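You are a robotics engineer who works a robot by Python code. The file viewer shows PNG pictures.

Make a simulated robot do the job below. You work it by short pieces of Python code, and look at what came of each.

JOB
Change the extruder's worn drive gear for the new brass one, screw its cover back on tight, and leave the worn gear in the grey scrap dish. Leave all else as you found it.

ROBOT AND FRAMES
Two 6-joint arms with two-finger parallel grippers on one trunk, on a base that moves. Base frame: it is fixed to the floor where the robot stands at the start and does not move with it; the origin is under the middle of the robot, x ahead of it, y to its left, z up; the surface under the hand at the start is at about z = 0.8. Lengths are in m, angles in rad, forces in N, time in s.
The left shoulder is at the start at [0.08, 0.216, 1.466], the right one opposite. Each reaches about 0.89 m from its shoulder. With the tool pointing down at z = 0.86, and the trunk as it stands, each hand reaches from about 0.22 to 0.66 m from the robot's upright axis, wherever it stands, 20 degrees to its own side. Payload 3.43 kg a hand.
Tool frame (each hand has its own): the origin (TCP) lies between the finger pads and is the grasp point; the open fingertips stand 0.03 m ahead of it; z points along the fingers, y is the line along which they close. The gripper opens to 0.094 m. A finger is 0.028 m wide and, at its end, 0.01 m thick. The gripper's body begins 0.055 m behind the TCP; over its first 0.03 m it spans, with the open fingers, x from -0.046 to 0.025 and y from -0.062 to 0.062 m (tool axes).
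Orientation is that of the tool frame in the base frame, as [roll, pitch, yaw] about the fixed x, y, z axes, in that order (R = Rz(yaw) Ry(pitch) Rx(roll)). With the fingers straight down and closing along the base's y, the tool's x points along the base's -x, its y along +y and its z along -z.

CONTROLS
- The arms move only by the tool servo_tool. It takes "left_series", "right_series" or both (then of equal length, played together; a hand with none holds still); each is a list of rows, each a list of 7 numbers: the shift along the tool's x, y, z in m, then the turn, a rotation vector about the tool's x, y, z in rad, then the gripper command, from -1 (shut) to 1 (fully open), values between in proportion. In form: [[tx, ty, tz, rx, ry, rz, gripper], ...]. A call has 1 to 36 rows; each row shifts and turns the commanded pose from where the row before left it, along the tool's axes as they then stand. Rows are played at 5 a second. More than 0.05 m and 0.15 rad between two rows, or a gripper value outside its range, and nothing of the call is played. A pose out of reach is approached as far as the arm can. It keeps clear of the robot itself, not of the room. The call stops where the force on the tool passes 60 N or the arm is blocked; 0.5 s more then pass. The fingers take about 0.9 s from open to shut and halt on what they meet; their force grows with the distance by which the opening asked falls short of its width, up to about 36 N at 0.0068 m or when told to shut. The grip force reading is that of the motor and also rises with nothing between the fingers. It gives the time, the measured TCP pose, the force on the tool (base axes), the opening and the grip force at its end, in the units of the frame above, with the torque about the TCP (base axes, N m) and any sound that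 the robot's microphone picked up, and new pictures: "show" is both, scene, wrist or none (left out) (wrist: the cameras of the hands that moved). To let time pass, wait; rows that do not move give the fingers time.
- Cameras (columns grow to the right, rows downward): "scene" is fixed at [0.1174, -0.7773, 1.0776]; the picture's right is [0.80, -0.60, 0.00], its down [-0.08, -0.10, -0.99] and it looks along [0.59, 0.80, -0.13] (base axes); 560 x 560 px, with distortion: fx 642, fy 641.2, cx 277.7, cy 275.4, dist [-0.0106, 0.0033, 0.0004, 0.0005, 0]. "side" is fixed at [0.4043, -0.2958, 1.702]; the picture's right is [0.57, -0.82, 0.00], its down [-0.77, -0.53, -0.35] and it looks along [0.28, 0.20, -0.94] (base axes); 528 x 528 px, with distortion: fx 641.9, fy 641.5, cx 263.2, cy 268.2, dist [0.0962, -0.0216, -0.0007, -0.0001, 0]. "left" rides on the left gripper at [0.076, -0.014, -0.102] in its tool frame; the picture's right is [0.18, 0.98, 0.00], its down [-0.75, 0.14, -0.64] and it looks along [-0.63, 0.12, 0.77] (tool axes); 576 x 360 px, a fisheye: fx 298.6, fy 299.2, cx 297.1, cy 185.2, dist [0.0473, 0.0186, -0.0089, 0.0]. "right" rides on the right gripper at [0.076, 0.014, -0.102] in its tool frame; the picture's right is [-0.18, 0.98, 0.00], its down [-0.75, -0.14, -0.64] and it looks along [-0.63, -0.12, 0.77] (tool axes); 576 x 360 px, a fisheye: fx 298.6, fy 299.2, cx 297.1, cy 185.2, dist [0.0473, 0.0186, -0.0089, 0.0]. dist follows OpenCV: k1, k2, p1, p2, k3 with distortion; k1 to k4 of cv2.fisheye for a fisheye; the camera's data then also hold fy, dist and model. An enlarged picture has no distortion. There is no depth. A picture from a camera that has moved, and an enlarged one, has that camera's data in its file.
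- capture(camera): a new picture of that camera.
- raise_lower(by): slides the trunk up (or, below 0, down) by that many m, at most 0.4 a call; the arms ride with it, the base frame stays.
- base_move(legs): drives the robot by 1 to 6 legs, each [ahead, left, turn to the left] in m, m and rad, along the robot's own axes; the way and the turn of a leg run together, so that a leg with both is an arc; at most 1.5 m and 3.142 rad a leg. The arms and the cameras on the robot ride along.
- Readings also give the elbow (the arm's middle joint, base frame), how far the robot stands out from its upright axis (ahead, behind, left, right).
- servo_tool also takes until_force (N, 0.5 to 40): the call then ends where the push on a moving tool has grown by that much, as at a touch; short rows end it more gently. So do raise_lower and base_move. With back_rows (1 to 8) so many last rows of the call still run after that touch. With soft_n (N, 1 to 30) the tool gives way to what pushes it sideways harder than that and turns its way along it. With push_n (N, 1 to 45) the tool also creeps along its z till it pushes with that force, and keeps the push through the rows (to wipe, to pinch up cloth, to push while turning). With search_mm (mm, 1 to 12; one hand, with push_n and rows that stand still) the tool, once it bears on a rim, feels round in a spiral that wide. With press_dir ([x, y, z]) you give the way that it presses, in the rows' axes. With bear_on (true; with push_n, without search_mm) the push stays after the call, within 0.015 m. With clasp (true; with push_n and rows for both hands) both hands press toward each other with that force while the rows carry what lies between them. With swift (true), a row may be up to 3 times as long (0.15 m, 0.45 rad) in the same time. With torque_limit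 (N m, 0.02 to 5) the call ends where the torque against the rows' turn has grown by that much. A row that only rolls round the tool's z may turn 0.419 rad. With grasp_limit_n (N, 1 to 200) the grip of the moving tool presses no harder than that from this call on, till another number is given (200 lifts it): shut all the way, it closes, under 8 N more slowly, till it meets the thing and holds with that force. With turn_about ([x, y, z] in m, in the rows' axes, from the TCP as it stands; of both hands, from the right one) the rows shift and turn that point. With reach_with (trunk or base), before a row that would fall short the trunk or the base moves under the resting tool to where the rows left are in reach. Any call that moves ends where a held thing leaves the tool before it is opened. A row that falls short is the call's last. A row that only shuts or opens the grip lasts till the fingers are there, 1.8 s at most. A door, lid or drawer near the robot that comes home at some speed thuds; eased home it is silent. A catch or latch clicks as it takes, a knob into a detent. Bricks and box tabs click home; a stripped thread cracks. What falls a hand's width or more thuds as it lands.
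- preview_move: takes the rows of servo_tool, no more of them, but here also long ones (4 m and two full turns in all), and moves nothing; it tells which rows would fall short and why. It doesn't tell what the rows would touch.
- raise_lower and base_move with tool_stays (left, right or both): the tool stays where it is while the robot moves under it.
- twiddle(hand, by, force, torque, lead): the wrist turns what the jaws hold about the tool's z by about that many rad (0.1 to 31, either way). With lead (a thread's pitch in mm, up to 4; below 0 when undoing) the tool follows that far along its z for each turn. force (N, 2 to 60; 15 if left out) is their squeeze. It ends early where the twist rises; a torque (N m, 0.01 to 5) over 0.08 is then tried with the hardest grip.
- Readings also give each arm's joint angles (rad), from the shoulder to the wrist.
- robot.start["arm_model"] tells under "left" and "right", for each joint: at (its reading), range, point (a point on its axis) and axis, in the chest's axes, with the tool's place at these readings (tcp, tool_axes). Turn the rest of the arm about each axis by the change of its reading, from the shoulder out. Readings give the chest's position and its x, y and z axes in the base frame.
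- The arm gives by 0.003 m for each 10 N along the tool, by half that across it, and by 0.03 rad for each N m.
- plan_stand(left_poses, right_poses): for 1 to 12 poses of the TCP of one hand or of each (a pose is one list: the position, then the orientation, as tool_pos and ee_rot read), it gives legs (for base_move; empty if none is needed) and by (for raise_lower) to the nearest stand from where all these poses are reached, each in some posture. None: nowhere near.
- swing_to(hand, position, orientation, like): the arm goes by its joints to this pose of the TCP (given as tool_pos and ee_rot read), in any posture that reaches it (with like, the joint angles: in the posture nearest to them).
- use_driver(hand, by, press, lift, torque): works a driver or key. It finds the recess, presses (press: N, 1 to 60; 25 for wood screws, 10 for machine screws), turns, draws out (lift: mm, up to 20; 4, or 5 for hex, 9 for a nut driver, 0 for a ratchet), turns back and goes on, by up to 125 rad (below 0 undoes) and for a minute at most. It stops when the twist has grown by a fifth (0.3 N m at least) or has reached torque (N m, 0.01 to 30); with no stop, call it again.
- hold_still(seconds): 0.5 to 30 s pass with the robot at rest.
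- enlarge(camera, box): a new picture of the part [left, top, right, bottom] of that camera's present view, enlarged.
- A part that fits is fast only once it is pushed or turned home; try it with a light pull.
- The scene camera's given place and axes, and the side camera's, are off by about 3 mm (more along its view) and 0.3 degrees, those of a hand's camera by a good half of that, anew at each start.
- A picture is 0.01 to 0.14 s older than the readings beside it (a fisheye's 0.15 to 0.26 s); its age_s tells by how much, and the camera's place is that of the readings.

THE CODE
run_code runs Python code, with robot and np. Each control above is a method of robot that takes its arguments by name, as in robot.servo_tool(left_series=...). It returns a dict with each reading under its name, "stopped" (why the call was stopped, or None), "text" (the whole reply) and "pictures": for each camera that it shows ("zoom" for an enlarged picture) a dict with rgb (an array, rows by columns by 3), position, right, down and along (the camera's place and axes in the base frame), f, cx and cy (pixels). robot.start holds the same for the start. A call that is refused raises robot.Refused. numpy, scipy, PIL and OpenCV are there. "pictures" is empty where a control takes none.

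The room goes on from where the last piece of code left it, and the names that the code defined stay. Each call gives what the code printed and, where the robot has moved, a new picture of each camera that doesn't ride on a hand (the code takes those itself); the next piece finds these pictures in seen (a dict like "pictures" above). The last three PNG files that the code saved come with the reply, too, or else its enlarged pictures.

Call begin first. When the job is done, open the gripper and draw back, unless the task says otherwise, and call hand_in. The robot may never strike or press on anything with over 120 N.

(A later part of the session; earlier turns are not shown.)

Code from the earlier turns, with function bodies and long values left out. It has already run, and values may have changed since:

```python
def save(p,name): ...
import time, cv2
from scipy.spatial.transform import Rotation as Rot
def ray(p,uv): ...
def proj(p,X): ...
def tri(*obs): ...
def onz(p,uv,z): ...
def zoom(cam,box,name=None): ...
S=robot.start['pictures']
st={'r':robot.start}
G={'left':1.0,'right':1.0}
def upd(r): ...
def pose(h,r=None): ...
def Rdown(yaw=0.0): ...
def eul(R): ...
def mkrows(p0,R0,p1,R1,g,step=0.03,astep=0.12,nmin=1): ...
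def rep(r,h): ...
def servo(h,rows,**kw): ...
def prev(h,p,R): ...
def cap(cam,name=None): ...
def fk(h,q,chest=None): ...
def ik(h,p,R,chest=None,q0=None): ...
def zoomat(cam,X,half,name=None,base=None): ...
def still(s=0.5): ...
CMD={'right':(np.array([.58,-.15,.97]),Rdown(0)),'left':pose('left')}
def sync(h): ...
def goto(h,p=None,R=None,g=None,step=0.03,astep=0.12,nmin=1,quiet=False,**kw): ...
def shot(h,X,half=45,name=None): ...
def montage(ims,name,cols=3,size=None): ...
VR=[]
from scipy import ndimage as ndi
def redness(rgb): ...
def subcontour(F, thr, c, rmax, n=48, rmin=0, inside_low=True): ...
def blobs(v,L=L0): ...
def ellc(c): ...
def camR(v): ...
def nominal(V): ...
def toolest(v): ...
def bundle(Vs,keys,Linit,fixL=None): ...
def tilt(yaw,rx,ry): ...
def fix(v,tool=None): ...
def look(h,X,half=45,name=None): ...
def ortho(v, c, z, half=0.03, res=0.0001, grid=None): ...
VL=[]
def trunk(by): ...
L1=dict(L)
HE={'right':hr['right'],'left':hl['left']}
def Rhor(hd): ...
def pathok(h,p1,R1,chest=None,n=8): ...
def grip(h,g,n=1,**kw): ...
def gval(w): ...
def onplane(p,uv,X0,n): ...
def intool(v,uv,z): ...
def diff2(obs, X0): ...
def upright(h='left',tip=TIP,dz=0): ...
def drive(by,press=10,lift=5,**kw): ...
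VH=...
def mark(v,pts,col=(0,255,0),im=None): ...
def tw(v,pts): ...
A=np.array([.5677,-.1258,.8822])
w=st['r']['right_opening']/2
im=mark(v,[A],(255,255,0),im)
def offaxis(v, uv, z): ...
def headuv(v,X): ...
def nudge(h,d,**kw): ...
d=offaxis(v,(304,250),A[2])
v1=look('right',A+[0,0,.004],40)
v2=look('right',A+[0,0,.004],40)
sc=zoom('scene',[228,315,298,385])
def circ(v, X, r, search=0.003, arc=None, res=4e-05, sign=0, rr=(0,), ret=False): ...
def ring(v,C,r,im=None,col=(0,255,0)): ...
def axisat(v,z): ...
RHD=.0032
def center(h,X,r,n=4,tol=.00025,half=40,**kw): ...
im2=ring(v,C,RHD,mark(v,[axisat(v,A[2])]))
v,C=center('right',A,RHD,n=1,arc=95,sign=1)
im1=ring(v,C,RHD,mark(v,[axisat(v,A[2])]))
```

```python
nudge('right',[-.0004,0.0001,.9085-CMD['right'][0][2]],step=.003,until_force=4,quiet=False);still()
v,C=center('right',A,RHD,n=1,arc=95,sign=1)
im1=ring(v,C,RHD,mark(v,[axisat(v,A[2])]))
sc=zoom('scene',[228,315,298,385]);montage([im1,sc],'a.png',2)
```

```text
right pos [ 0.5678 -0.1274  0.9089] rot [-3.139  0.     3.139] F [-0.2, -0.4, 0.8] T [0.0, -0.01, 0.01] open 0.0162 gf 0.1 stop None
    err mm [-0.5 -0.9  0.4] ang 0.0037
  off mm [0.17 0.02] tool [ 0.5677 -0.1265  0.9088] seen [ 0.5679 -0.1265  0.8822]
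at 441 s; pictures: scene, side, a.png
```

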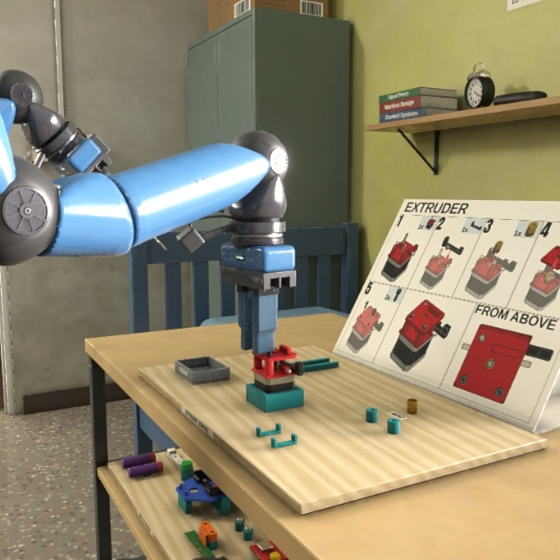

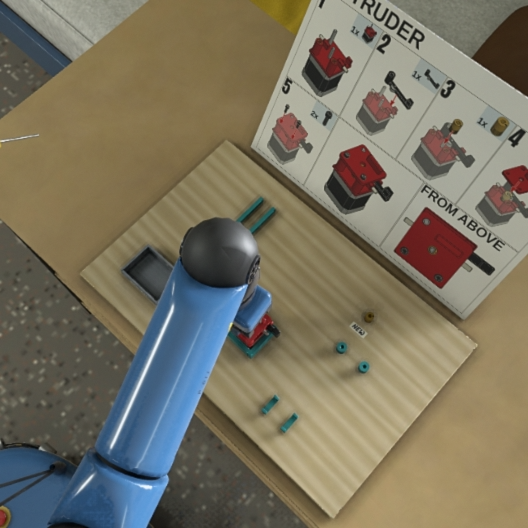

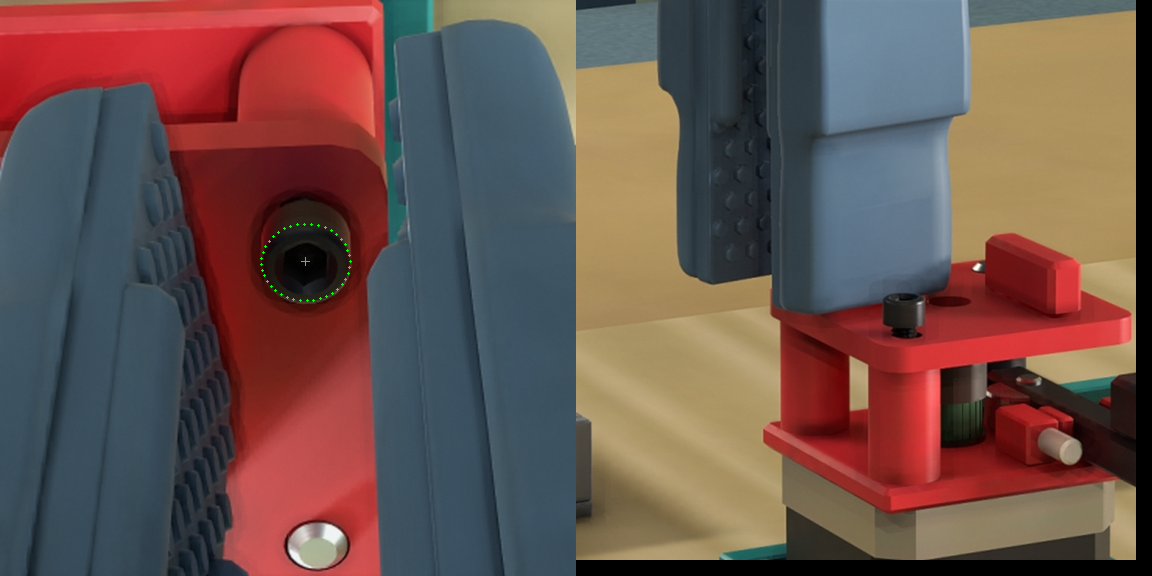

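```python
o=np.array([238.5,251.5])-proj(sc,A)
for nm,dx,dy,uv in [('near finger inner front',-.014,-.0088,(198,305)),('far finger inner front',-.014,.0088,(136,283))]:
    X=A+[dx,dy,-.0035];pp=proj(sc,X)+o;print(nm,pp,uv,'z',X[2]-(uv[1]-pp[1])*.000158)
```

```text
near finger inner front [196.6642 297.535 ] (198, 305) z 0.8775205281670384
far finger inner front [133.8313 275.134 ] (136, 283) z 0.8774571746614853
at 441 s; pictures: none, as the robot has not moved
```

```python
hj,LJ=bundle(VR+VL,'ABP',L1)
HE['right']=hj['right']; LR=LJ; print(LJ)
r=upd(robot.twiddle(hand='right',by=-25,force=10,lead=-0.7)); sync('right')
rep(r,'right'); print(r['text'].split('chest axes')[1].split('\n',1)[1],r['t'])
v=look('right',A+[0,0,.003],45);sc=zoom('scene',[228,315,298,385]);montage([v,sc],'a.png',2)
```

```text
pix rms 0.7785650951051936 mount [-0.7644 -0.5271  2.807   3.2758  2.6667  0.5248  1.1833 -1.0289 -3.1485
  0.3497  1.0395 -0.6875] sd [0.5091 0.4376 0.8881 2.0719 2.1149 1.8788 0.4586 0.3581 0.8501 1.7077
 1.8443 1.8159 0.1117 0.128  0.296 ]
view dev rms [0.3874 0.4956 0.2898 0.3079 0.4581 0.3557]
{'A': array([ 0.5682, -0.1266,  0.8802]), 'B': array([ 0.5638, -0.1573,  0.88  ]), 'P': array([ 0.5988, -0.1311,  0.8772])}
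right pos [ 0.5706 -0.1269  0.9137] rot [ 3.138  0.01  -0.344] F [-0.9, -0.3, 0.4] T [0.04, 0.02, 0.0] open 0.0058 gf 8.3 stop it has come off its thread and is still held
fingers rolled: -9.076
strokes: 4
stopped: it has come off its thread and is still held 472.1
at 472 s; pictures: scene, side, a.png
```

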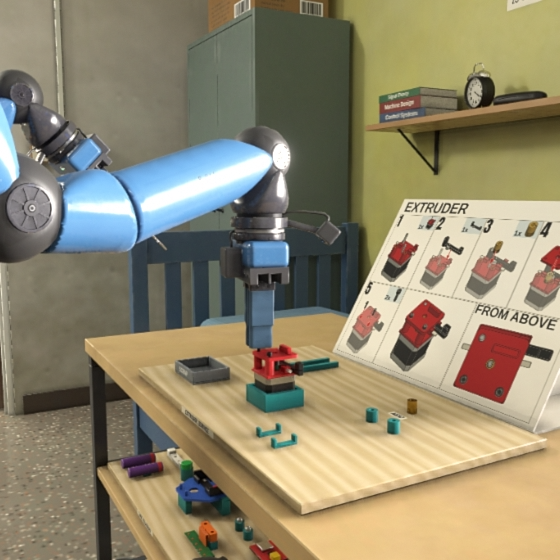

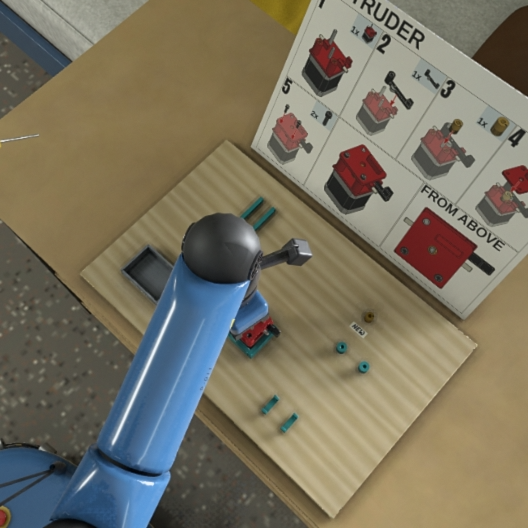

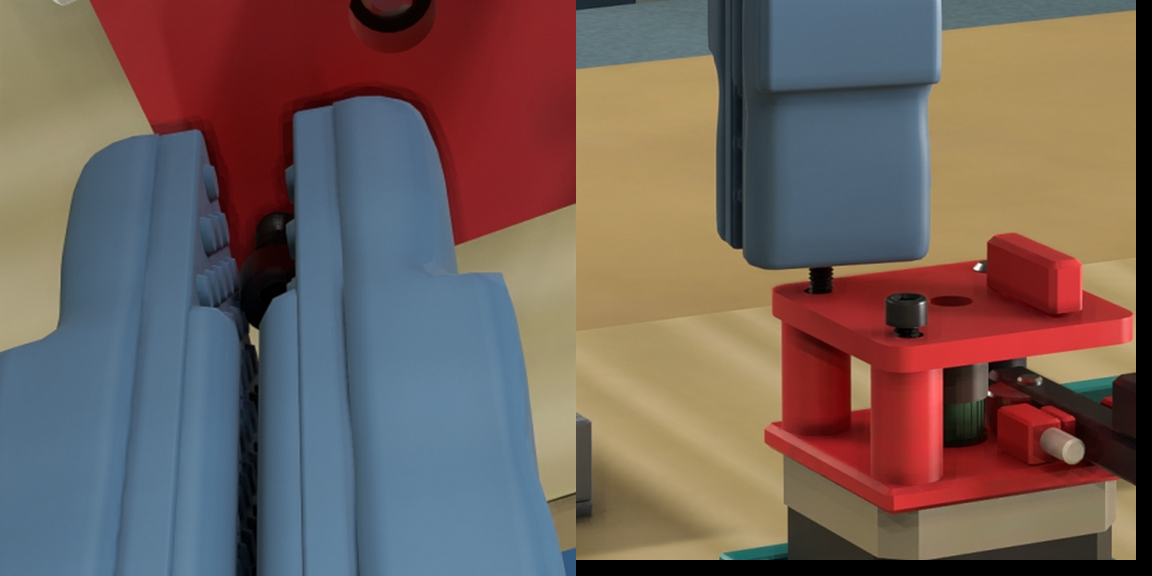

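```python
grip('right',-1,2,grasp_limit_n=15)
nudge('right',[0,0,.012],step=.002,quiet=False)
nudge('right',[0,0,.012],step=.01);still()
ims=[]
for yaw in (160,60,-30):
    goto('right',R=Rdown(np.radians(yaw)),quiet=True,astep=.14);still()
    ims.append(zoom('scene',[233,305,283,355]))
v=look('right',axisat(look('right',A,45),CMD['right'][0][2]-.032),30)
montage(ims+[v],'a.png',2);rep(st['r'],'right')
```

```text
right pos [ 0.5702 -0.127   0.9137] rot [ 3.138  0.01  -0.344] F [-0.7, 0.1, 0.4] T [-0.03, 0.0, -0.01] open 0.0057 gf 13.6 stop None
right pos [ 0.57   -0.126   0.9271] rot [ 3.138  0.01  -0.344] F [-0.3, -0.5, 0.3] T [0.01, 0.01, -0.02] open 0.0057 gf 13.6 stop None
    err mm [-0.6  0.9  1.4] ang 0.0
right pos [ 0.5681 -0.1287  0.9373] rot [-3.137  0.001  2.62 ] F [0.2, -0.2, 0.5] T [-0.04, -0.01, 0.01] open 0.0057 gf 13.5 stop None
at 484 s; pictures: scene, side, a.png
```

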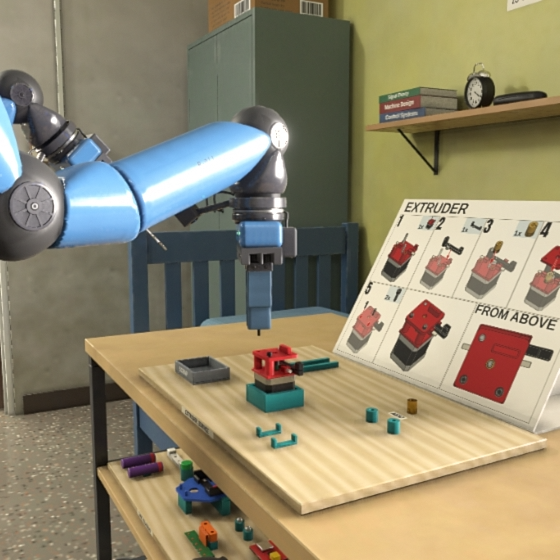

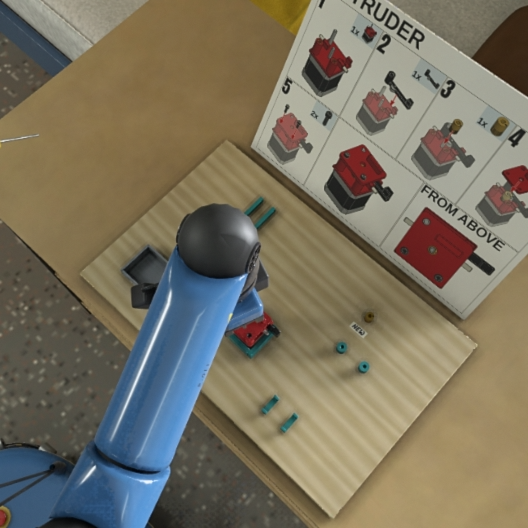

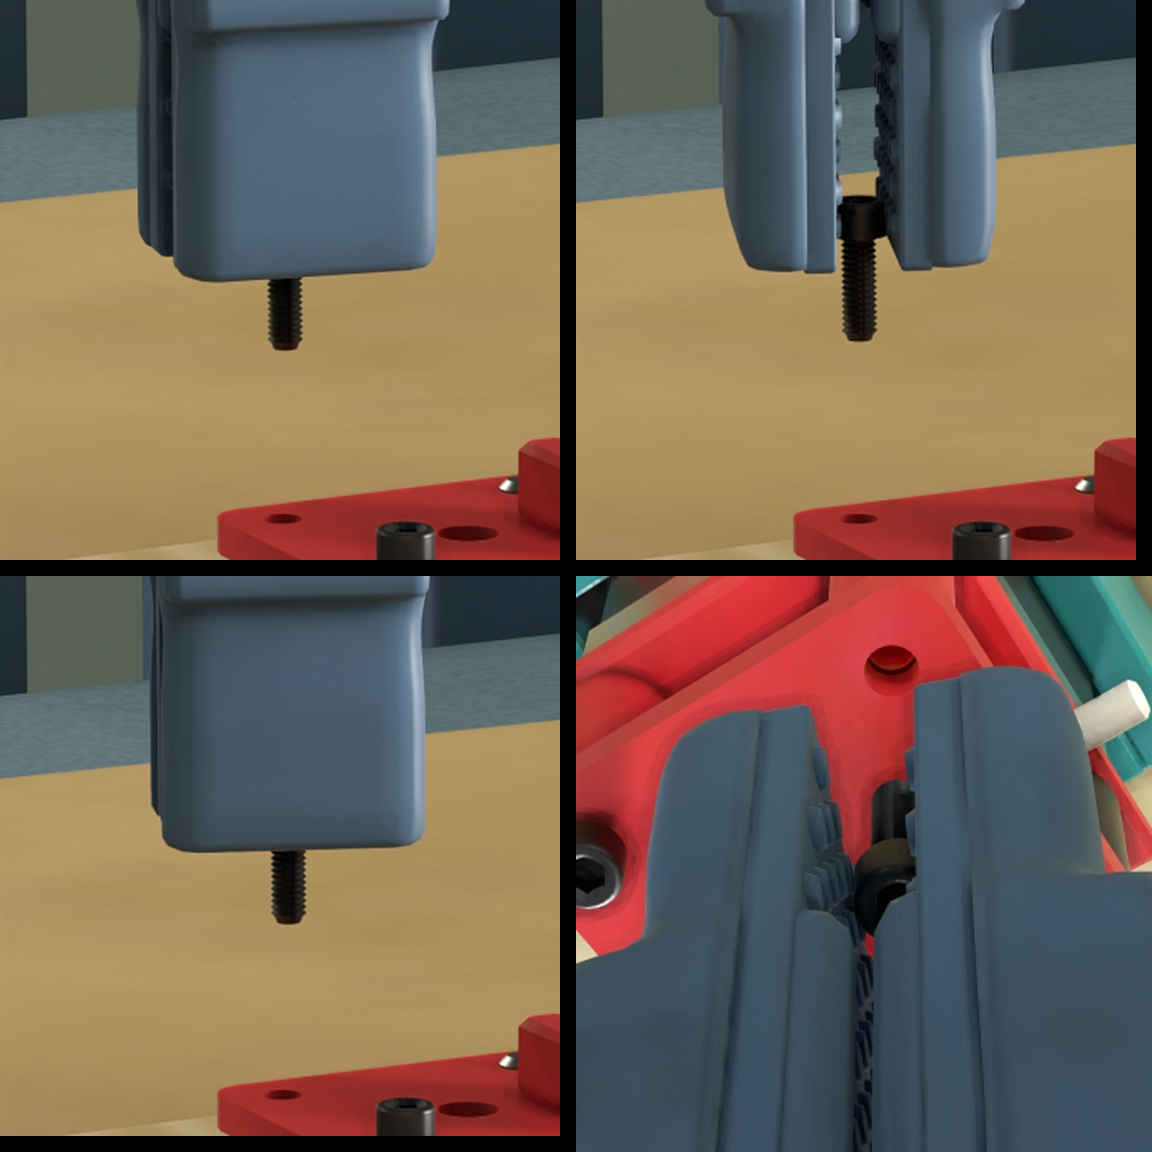

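```python
VH=[fix(v) for v in VH]
H1,e1=tri((VH[0],(433,306)),(VH[1],(925.5-576,170)),(VH[2],(333,994-576)),(VH[3],(1016.5-576,877-576)))
H2,e2=tri((VH[0],(149,319)),(VH[1],(837-576,434)),(VH[2],(222,733-576)),(VH[3],(729.5-576,889-576)))
print(H1,e1,H2,e2)
RS=Rdown(np.radians(-40))
goto('right',[H1[0]+.0005,H1[1],.935],RS,quiet=True)
goto('right',[H1[0]+.0005,H1[1],.88],RS,quiet=True)
goto('right',[H1[0]+.0005,H1[1],H1[2]+.0387+.004],RS,step=.004,until_force=3);still()
def two(X,hw=30,hs=22,name='a.png',h='right'):
    v=look(h,X,hw); u0,v0=proj(S['scene'],np.array(X)+[0,-.0035,.002]); sc=zoom('scene',[u0-hs,v0-hs,u0+hs,v0+hs]); montage([v,sc],name,2); return v,sc
v,sc=two(H1+[0,0,.002])
```

```text
[ 0.6348 -0.2633  0.8238] [0.3, 0.67, 0.56, 0.59] [ 0.6292 -0.303   0.8239] [0.38, 0.66, 0.54, 0.59]
right pos [ 0.634  -0.2629  0.8675] rot [-3.14   0.004  2.442] F [0.2, 0.2, -0.3] T [0.01, 0.01, -0.01] open 0.0057 gf 13.9 stop None
    err mm [-1.3  0.4  1. ] ang 0.0045
at 488 s; pictures: scene, side, a.png
```

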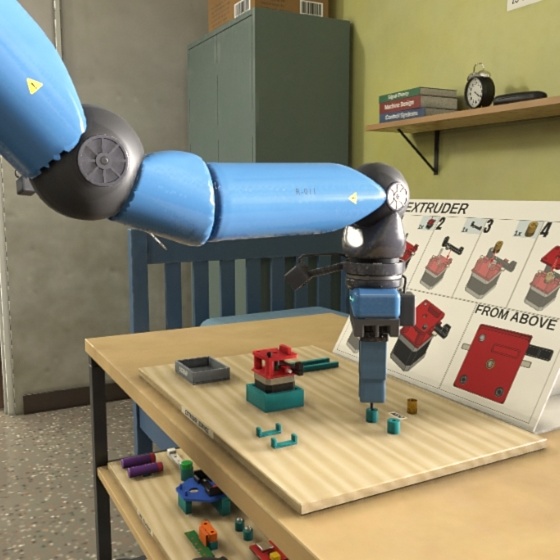

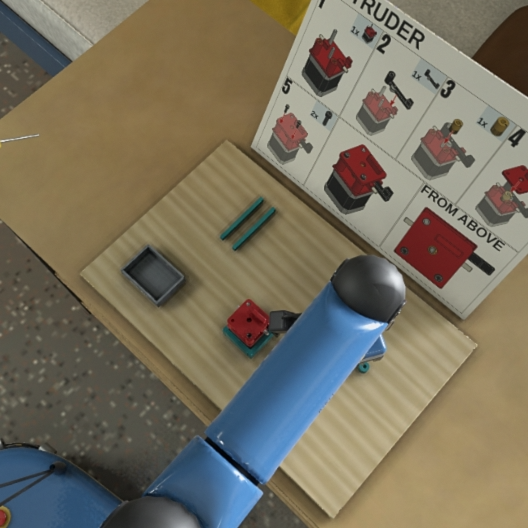

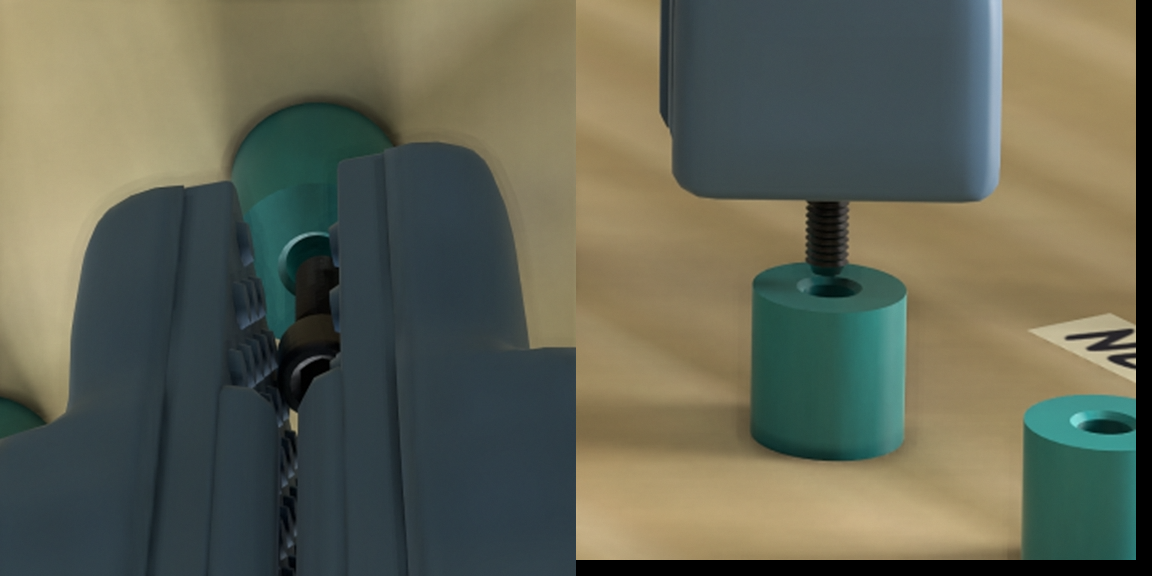

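```python
y=CMD['right'][1][:,1]
nudge('right',-y*.0004+[0,0,-.0085],step=.0015,until_force=3,quiet=False);still()
v,sc=two(H1+[0,0,.002])
```

```text
right pos [ 0.6345 -0.2632  0.8593] rot [-3.14   0.004  2.442] F [-0.2, -0.2, 0.2] T [-0.05, -0.01, 0.01] open 0.0057 gf 13.5 stop None
    err mm [-0.6  0.4  1.3] ang 0.0045
at 490 s; pictures: scene, side, a.png
```

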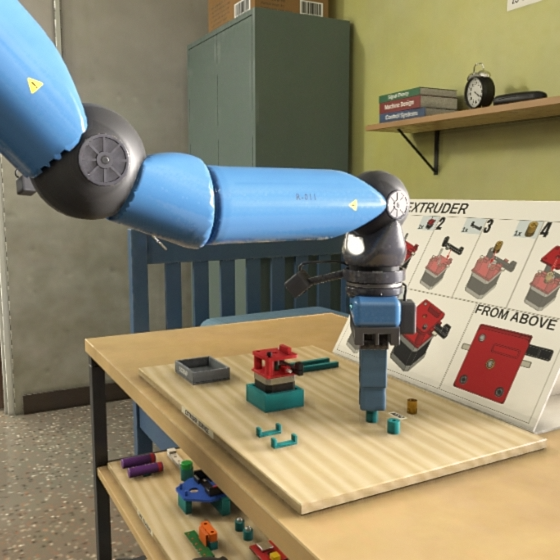

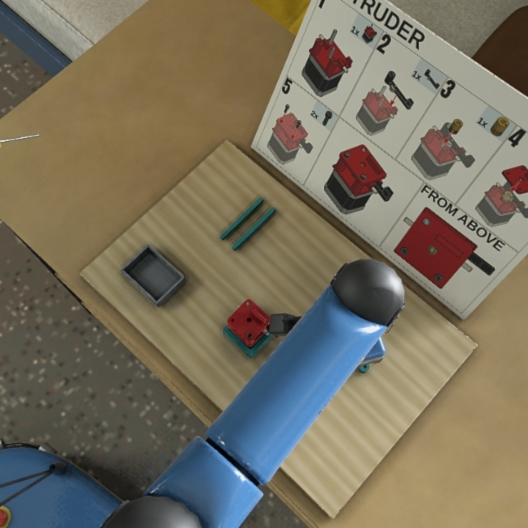

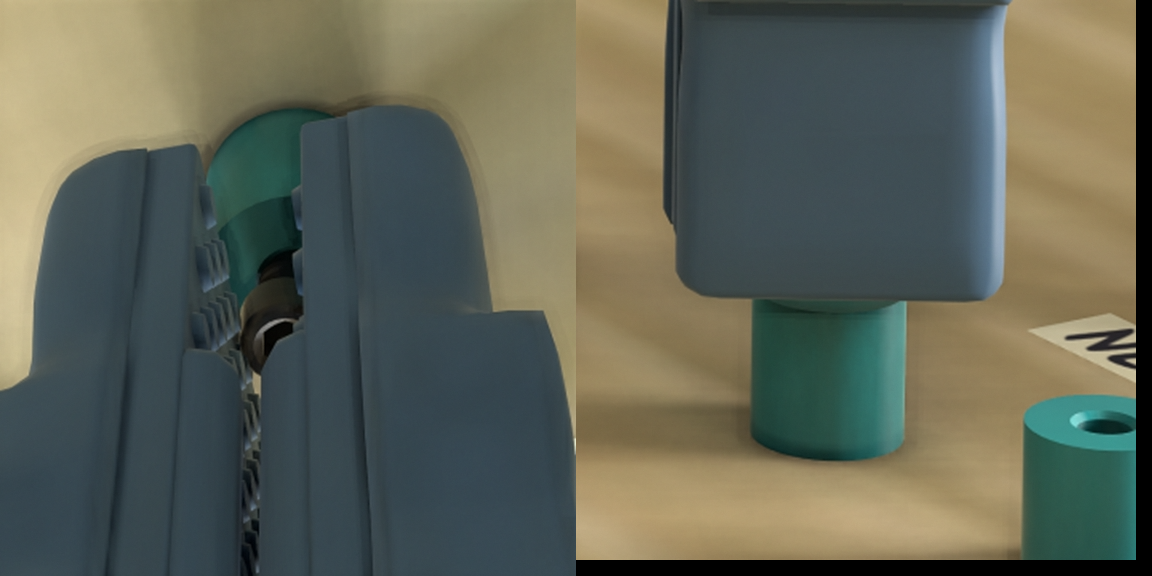

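```python
r=nudge('right',[0,0,-.006],step=.001,until_force=2.5,quiet=False);r=still();rep(r,'right')
v=look('right',H1,30);print(v['tool'][0])
nudge('right',[0,0,.001]);
grip('right',gval(.016),2)
H1P=(CMD['right'][0].copy(),CMD['right'][1].copy())
nudge('right',[0,0,.012],step=.004);still()
v,sc=two(H1+[0,0,.004])
```

```text
right pos [ 0.6332 -0.2639  0.8552] rot [-3.14   0.004  2.442] F [0.1, 0.1, -0.4] T [-0.05, 0.01, 0.02] open 0.0057 gf 14.1 stop stopped in row 7 (right hand): the force on the tool changed by as much as was asked; the commanded pose now lies on the row's line, as far along as the tool got
    err mm [-1.9 -0.3  3.2] ang 0.0045
right pos [ 0.634  -0.2642  0.8555] rot [3.141 0.004 2.442] F [0.8, 1.1, 0.9] T [0.02, -0.01, -0.01] open 0.0057 gf 14.0 stop None
[ 0.6334 -0.2638  0.8558]
right pos [ 0.6343 -0.2641  0.8571] rot [-3.14   0.002  2.442] F [-0.8, -0.6, -0.4] T [-0.02, -0.02, -0.01] open 0.0156 gf 0.1 stop None
at 496 s; pictures: scene, side, a.png
```

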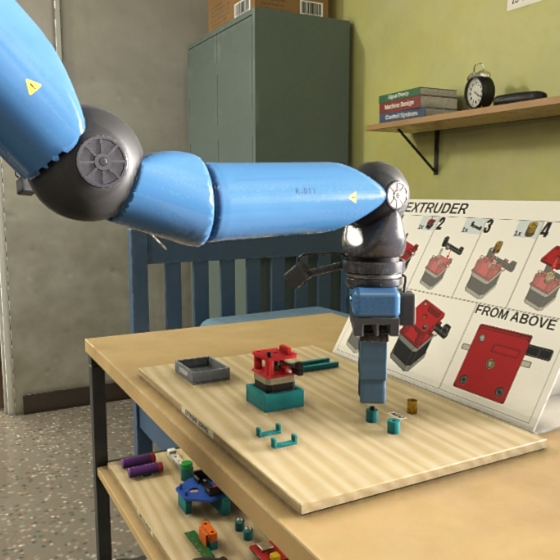

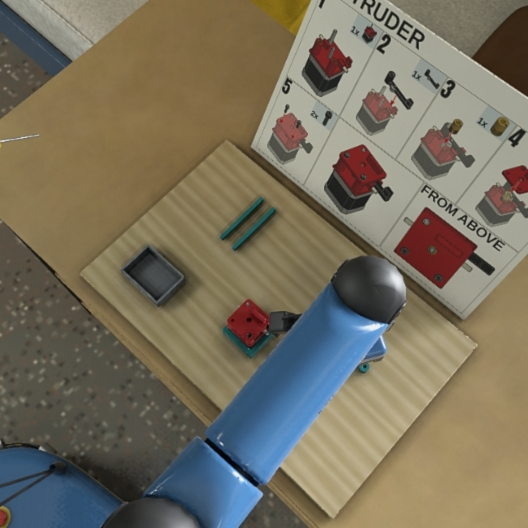

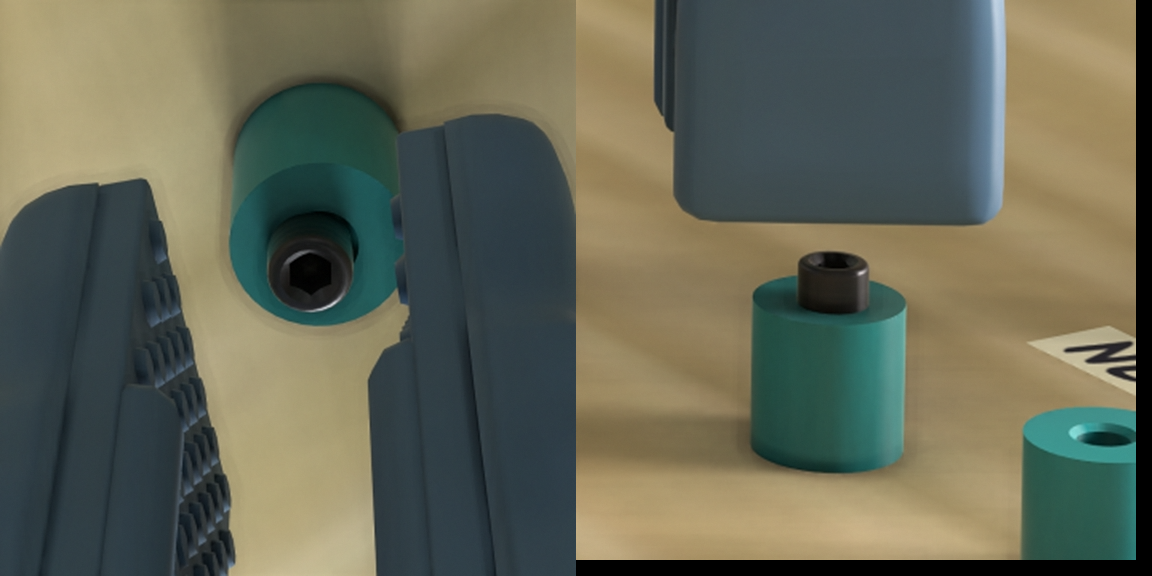

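```python
nudge('right',[0,0,.935-CMD['right'][0][2]])
B=np.array([.5640,-.1572,.8820])
goto('right',[B[0],B[1],.935],Rdown(0),quiet=True)
goto('right',[B[0],B[1],.920],Rdown(0),quiet=True)
v,C=center('right',B,RHD,n=3,tol=.0005,arc=95,sign=1)
nudge('right',[0,0,.9085-CMD['right'][0][2]],step=.003,until_force=4,quiet=False)
v,C=center('right',B,RHD,n=3,tol=.0005,arc=95,sign=1,search=.002)
im1=ring(v,C,RHD,mark(v,[axisat(v,B[2])]))
sc=zoom('scene',[228,315,298,385]);montage([im1,sc],'a.png',2)
```

```text
off mm [-0.78 -0.03] tool [ 0.5648 -0.1571  0.9212] seen [ 0.564 -0.157  0.882]
  off mm [ 0.42 -0.69] tool [ 0.5649 -0.1559  0.9217] seen [ 0.5653 -0.1565  0.882 ]
  off mm [0.46 0.16] tool [ 0.5634 -0.1569  0.9208] seen [ 0.5638 -0.1567  0.882 ]
right pos [ 0.5639 -0.1584  0.9087] rot [3.14  0.    3.141] F [0.7, -0.7, 0.2] T [-0.02, 0.02, -0.02] open 0.0156 gf 0.0 stop None
    err mm [ 0.3 -0.6  0.2] ang 0.0017
  off mm [0.15 0.68] tool [ 0.5638 -0.1581  0.9092] seen [ 0.564  -0.1573  0.882 ]
  off mm [-0.45 -0.62] tool [ 0.5638 -0.1558  0.908 ] seen [ 0.5634 -0.1564  0.882 ]
  off mm [0.63 0.08] tool [ 0.5634 -0.1569  0.9097] seen [ 0.564  -0.1568  0.882 ]
at 505 s; pictures: scene, side, a.png
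```

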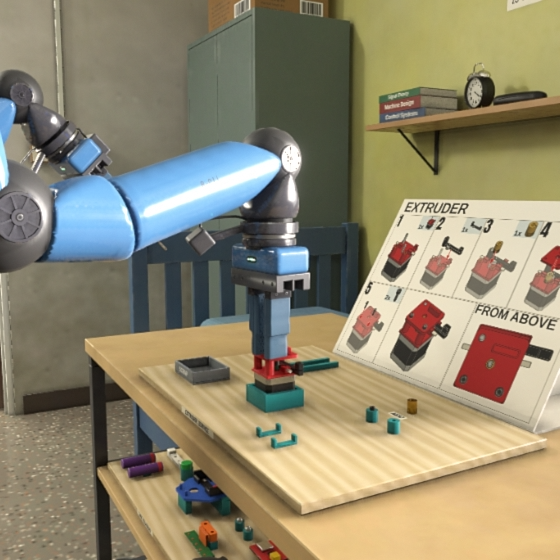

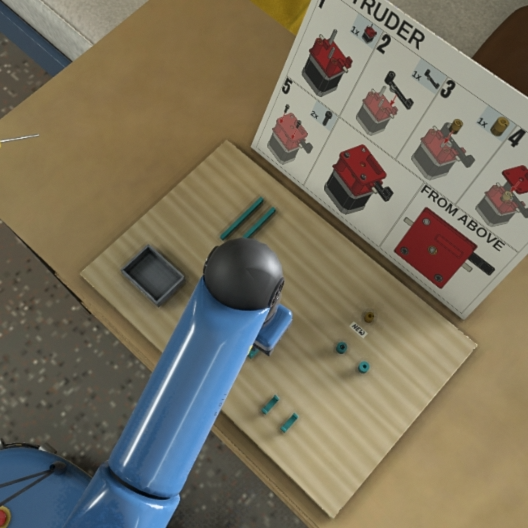

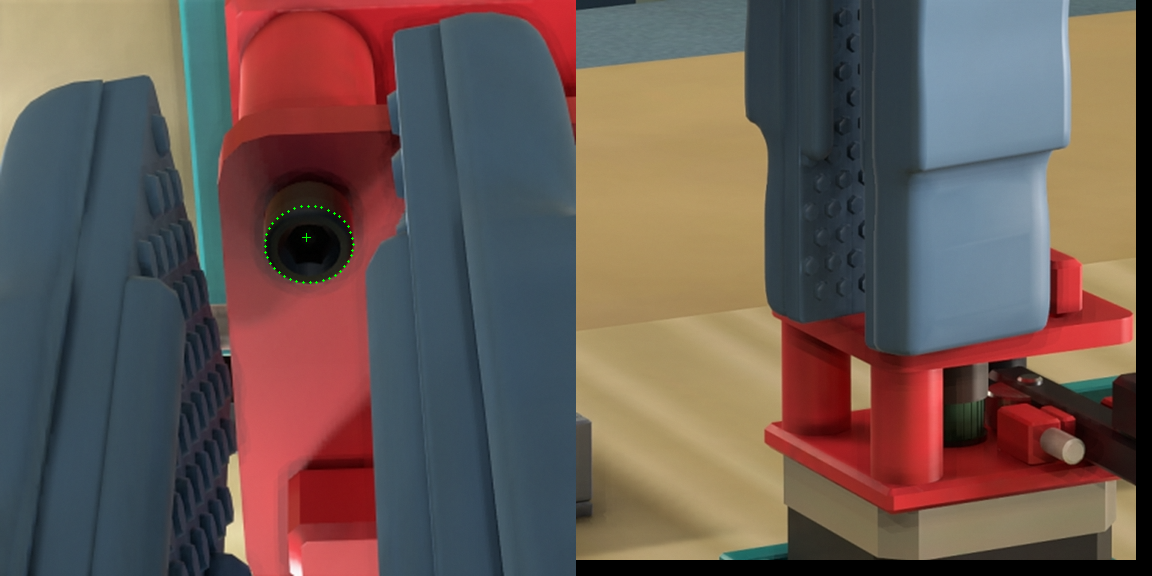

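```python
def twid(by,**kw):
    r=upd(robot.twiddle(hand='right',by=by,**kw)); sync('right')
    rep(r,'right'); print(r['text'].split('chest axes')[1].split('\n',1)[1],r['t']); return r
r=twid(-25,force=10,lead=-0.7)
if r['stopped'] and 'still held' in r['stopped']:
    grip('right',-1,2,grasp_limit_n=15)
    s0=zoom('scene',[228,315,298,385])
    nudge('right',[0,0,.012],step=.002,quiet=False)
    nudge('right',[0,0,.012],step=.01);still()
    ims=[s0]
    for yaw in (60,-30):
        goto('right',R=Rdown(np.radians(yaw)),quiet=True,astep=.14);still()
        ims.append(zoom('scene',[228,315,298,385]))
    montage(ims,'a.png',3)
else:
    v=look('right',B+[0,0,.003],45);sc=zoom('scene',[228,315,298,385]);montage([v,sc],'a.png',2)
```

```text
right pos [ 0.562  -0.1552  0.9107] rot [ 3.139  0.005 -0.534] F [0.0, 0.4, -0.1] T [0.01, 0.01, -0.02] open 0.0528 gf 0.0 stop None
fingers rolled: -12.444
strokes: 6 571.7
at 572 s; pictures: scene, side, a.png
```

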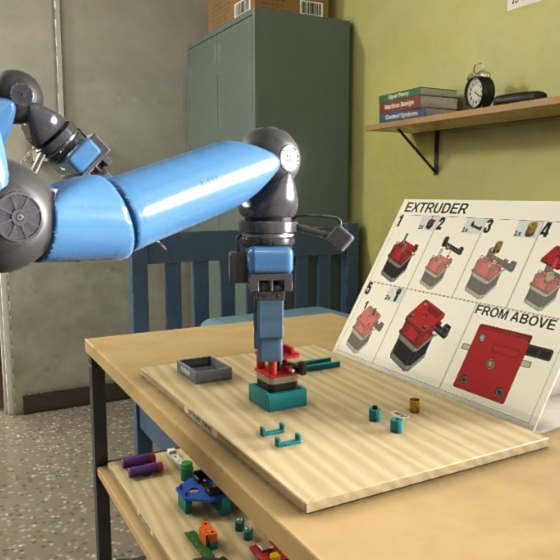

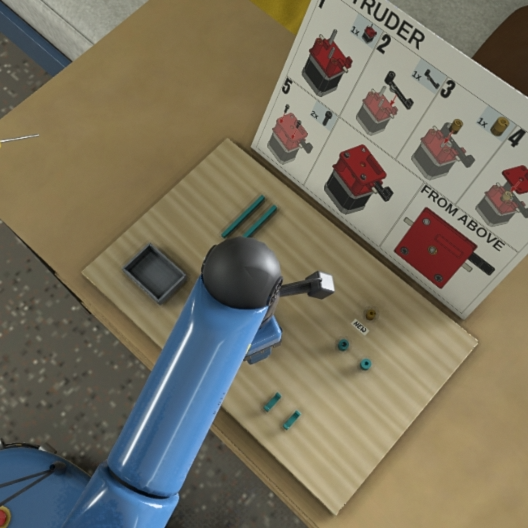

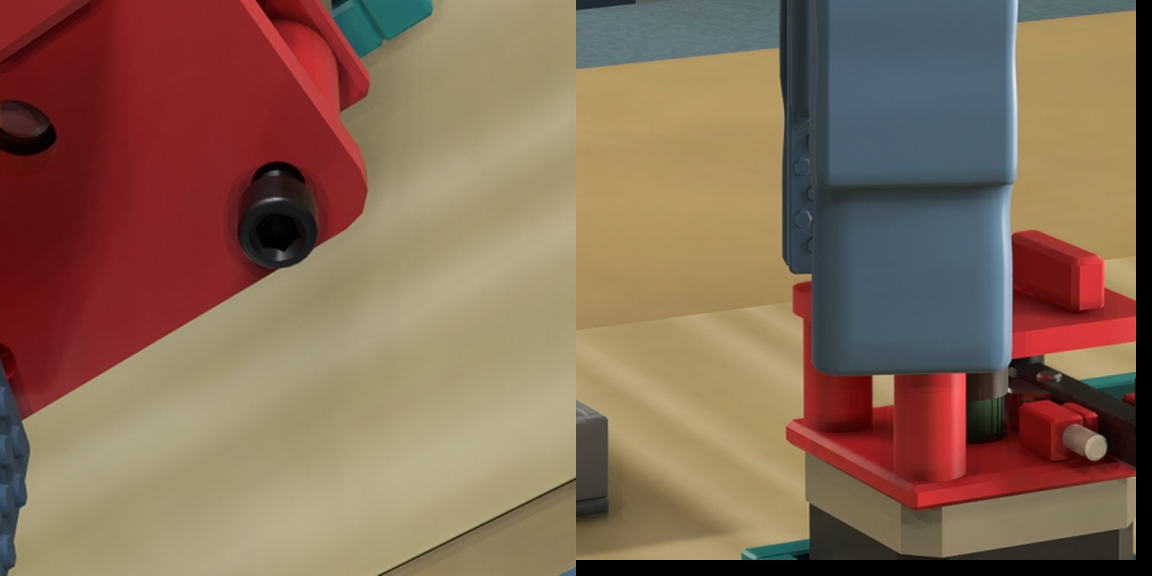

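```python
print(st['r']['text'][-400:])
G['right']=gval(.053)
nudge('right',[0,0,.03],step=.005,quiet=False)
VS=[]
for yaw in (90,-70,0):
    goto('right',[.582,-.146,.94],Rdown(np.radians(yaw)),g=gval(.07),quiet=True);still()
    VS.append(look('right',[.582,-.146,.877],62))
old=fix(VR[15])
c=[.582,-.146]
montage([ortho(old,c,.877,.04,.00016),ortho(VS[2],c,.877,.04,.00016),zoom('scene',[240,325,310,395]),VS[0],VS[1],ortho(old,c,.884,.04,.00016)],'a.png',3,500)
```

```text
er_force: 0.0
right_joint angles: [-0.122, 0.391, 0.0, 1.477, 0.002, -1.873, -2.484]
right_elbow: [0.2512, -0.1948, 1.0554]
trunk travel left (down, up): [-0.71, 0.13]
robot x, y, heading: [0.0016, -0.0, -0.001]
stands out: [0.648, 0.332, 0.305, 0.304]
chest position: [0.0005, -0.0003, 1.3792]
chest axes: [[1.0, 0.0, -0.0003], [0.0, 1.0, 0.0], [0.0003, 0.0, 1.0]]
fingers rolled: -12.444
strokes: 6
right pos [ 0.5625 -0.156   0.9408] rot [ 3.141  0.005 -0.534] F [-0.1, -0.9, 1.1] T [-0.01, -0.02, -0.01] open 0.0528 gf 0.1 stop None
    err mm [ 0.5 -0.8  0.1] ang 0.002
at 585 s; pictures: scene, side, a.png
```

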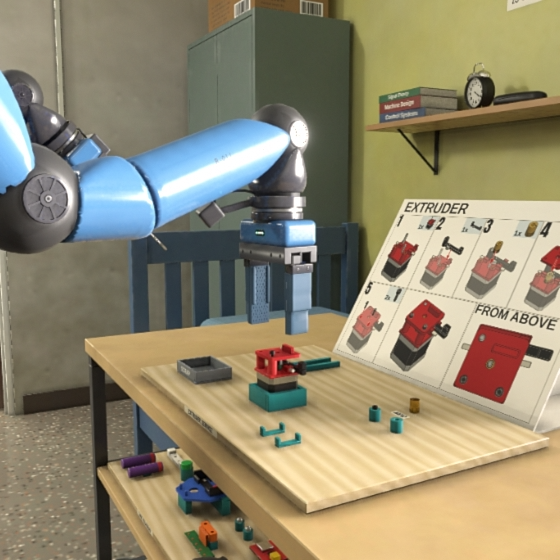

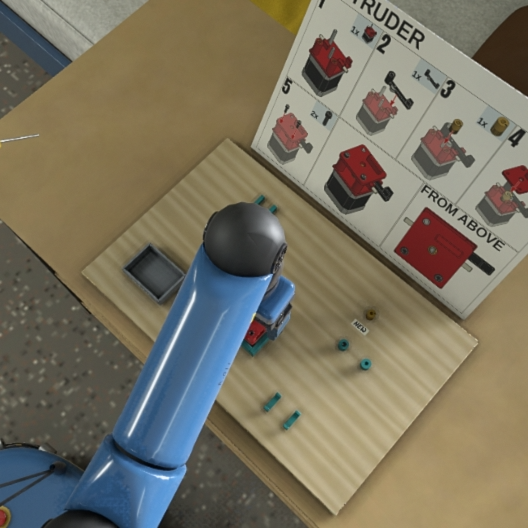

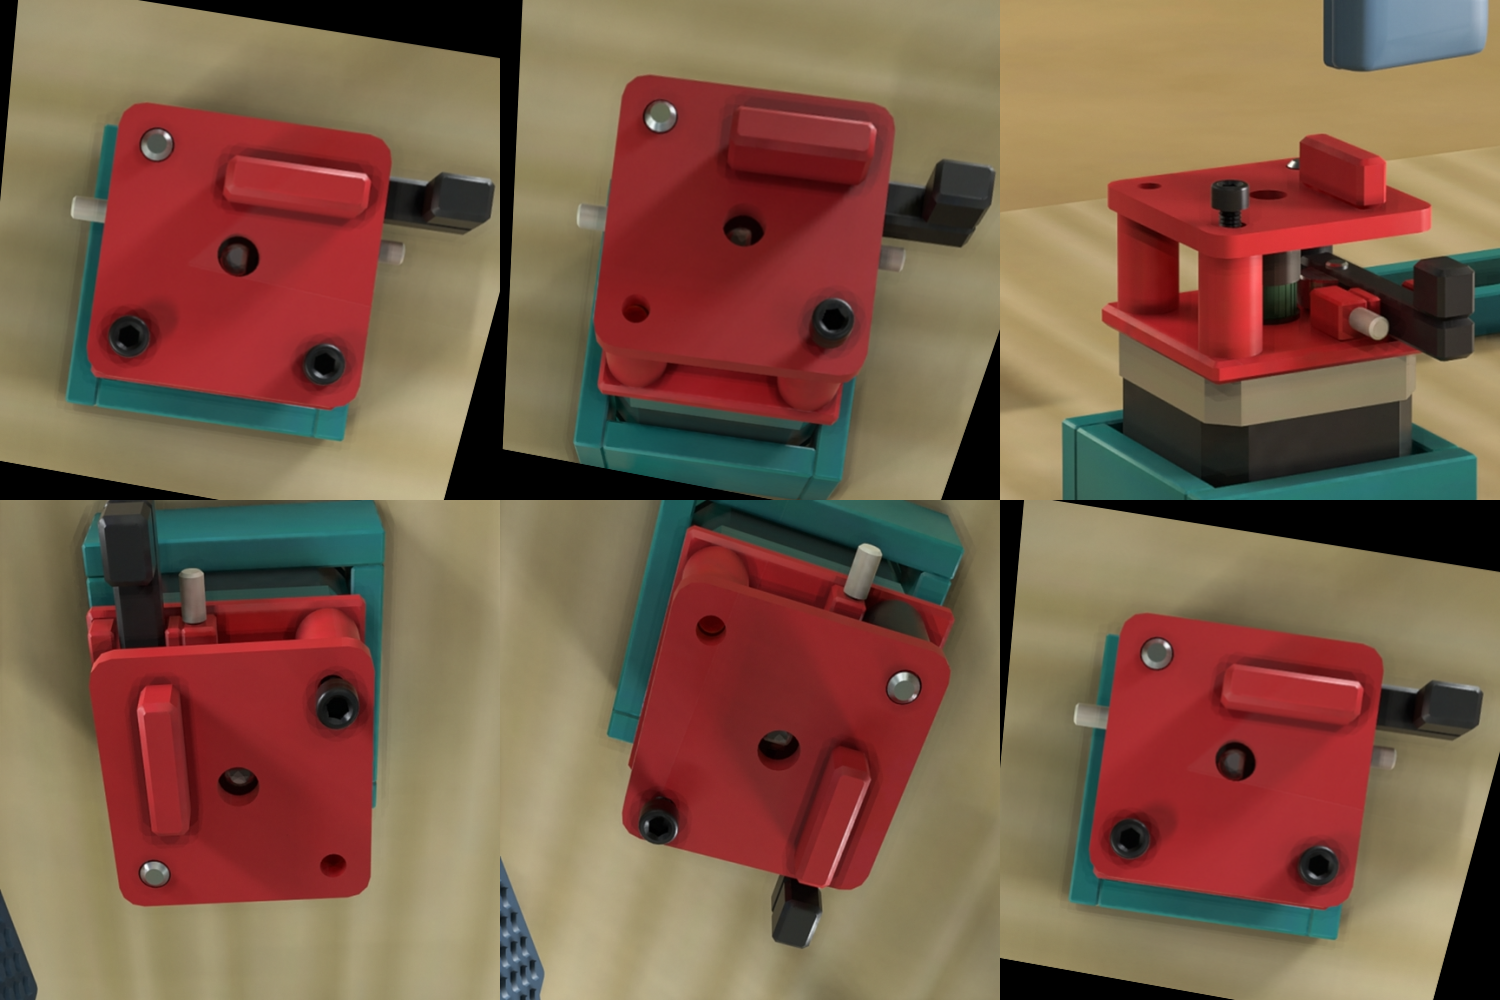

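```python
k=576/500
B,e=tri((VS[0],(338*k,208*k)),(VS[1],(158*k,327*k)));print(B,e)
P,e=tri((VS[0],(154*k,373*k)),(VS[1],(404*k,187*k)));print(P,e)
B[2]=.8835
Bs=[circ(v,B,RHD,arc=95,sign=1) for v in VS];print(np.array(Bs))
B=np.mean(Bs,0)
goto('right',[B[0],B[1],.921],Rdown(np.radians(-8)),g=gval(.012),quiet=True)
v,C=center('right',B,RHD,n=3,tol=.0005,arc=95,sign=1)
goto('right',R=Rdown(np.radians(-98)),quiet=True)
v,C=center('right',B,RHD,n=2,tol=.0006,arc=95,sign=1)
nudge('right',[0,0,.9105-CMD['right'][0][2]],step=.003,until_force=3,quiet=False)
v,C=center('right',B,RHD,n=1,arc=95,sign=1,search=.002)
im1=ring(v,C,RHD,mark(v,[axisat(v,B[2])]))
sc=zoom('scene',[232,315,302,385]);montage([im1,sc],'a.png',2)
```

```text
[ 0.5682 -0.157   0.8834] [0.02, 0.02]
[ 0.6032 -0.1307  0.8765] [0.17, 0.17]
[[ 0.5684 -0.1571  0.8835]
 [ 0.5678 -0.1569  0.8835]
 [ 0.5684 -0.158   0.8835]]
  off mm [-2.12 -0.31] tool [ 0.5688 -0.1566  0.9197] seen [ 0.5667 -0.1567  0.8835]
  off mm [ 0.27 -0.12] tool [ 0.5667 -0.1572  0.92  ] seen [ 0.5669 -0.1571  0.8835]
  off mm [ 0.39 -0.32] tool [ 0.567  -0.1569  0.9201] seen [ 0.5674 -0.1571  0.8835]
right pos [ 0.5673 -0.1576  0.9101] rot [-3.14  -0.002  1.431] F [-1.1, -0.4, -0.1] T [0.02, 0.01, 0.0] open 0.0116 gf 0.1 stop None
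    err mm [ 1.   0.  -0.4] ang 0.0026
  off mm [-0.78 -0.07] tool [ 0.5674 -0.1571  0.9101] seen [ 0.5666 -0.1571  0.8835]
at 594 s; pictures: scene, side, a.png
```

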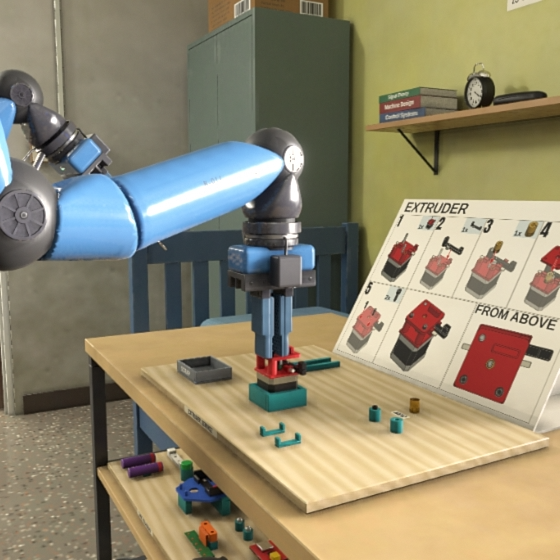

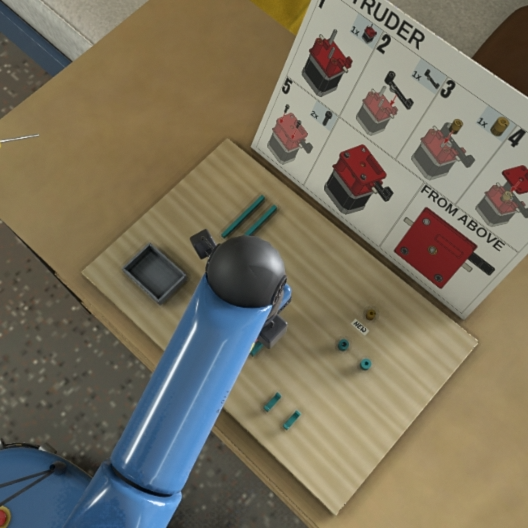

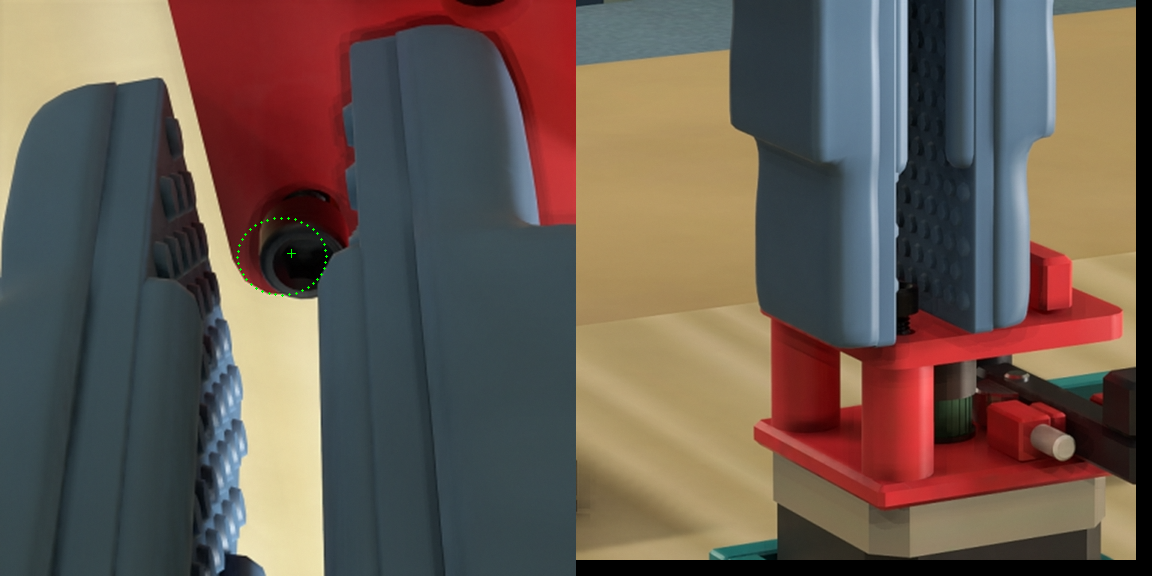

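```python
d=offaxis(v,(304,259),B[2]);print(d)
nudge('right',[d[0],d[1]*.5,0]);still()
r=grip('right',-1,2,grasp_limit_n=12)
def roll(h,ang,dz=0,step=.25,**kw):
    n=int(np.ceil(abs(ang)/step));p,R=CMD[h]
    r=servo(h,[[0,0,dz/n,0,0,ang/n,G[h]]]*n,**kw)
    if r['stopped']: sync(h)
    else: CMD[h]=(p+R[:,2]*dz,R@Rot.from_rotvec([0,0,ang]).as_matrix())
    return r
for i in range(4):
    r=roll('right',-np.radians(50),-.0001,step=.15);rep(r,'right')
    if np.linalg.norm(r['right_wrist_force'])>7 or r['stopped']: break
else:
    r=nudge('right',[0,0,.002],step=.001);r=still();rep(r,'right')
v=look('right',B+[0,0,.003],40);sc=zoom('scene',[232,315,302,385]);montage([v,sc],'a.png',2)
```

```text
[ 0.0007 -0.0008  0.    ]
right pos [ 0.568  -0.1586  0.9097] rot [-3.138 -0.002  1.431] F [0.1, -0.1, -0.4] T [-0.03, 0.01, 0.03] open 0.006 gf 9.8 stop None
right pos [ 0.5679 -0.1584  0.9115] rot [-3.141  0.     2.299] F [0.6, 0.5, 0.0] T [0.01, 0.0, 0.01] open 0.0057 gf 10.1 stop None
right pos [ 0.5677 -0.1586  0.912 ] rot [ 3.139  0.002 -3.106] F [0.8, 0.8, 0.8] T [0.0, -0.04, -0.02] open 0.0057 gf 10.3 stop None
right pos [ 0.5679 -0.1586  0.9119] rot [ 3.136  0.004 -2.239] F [0.1, 1.2, -0.5] T [0.0, 0.02, -0.01] open 0.0057 gf 10.2 stop None
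right pos [ 0.5679 -0.1594  0.9114] rot [ 3.141  0.004 -1.362] F [-0.2, 1.7, -0.1] T [0.04, 0.0, 0.02] open 0.0057 gf 10.0 stop None
right pos [ 0.567  -0.1579  0.9135] rot [ 3.137  0.003 -1.364] F [-0.4, 0.3, 0.3] T [0.01, 0.02, -0.01] open 0.0057 gf 10.3 stop None
at 605 s; pictures: scene, side, a.png
```

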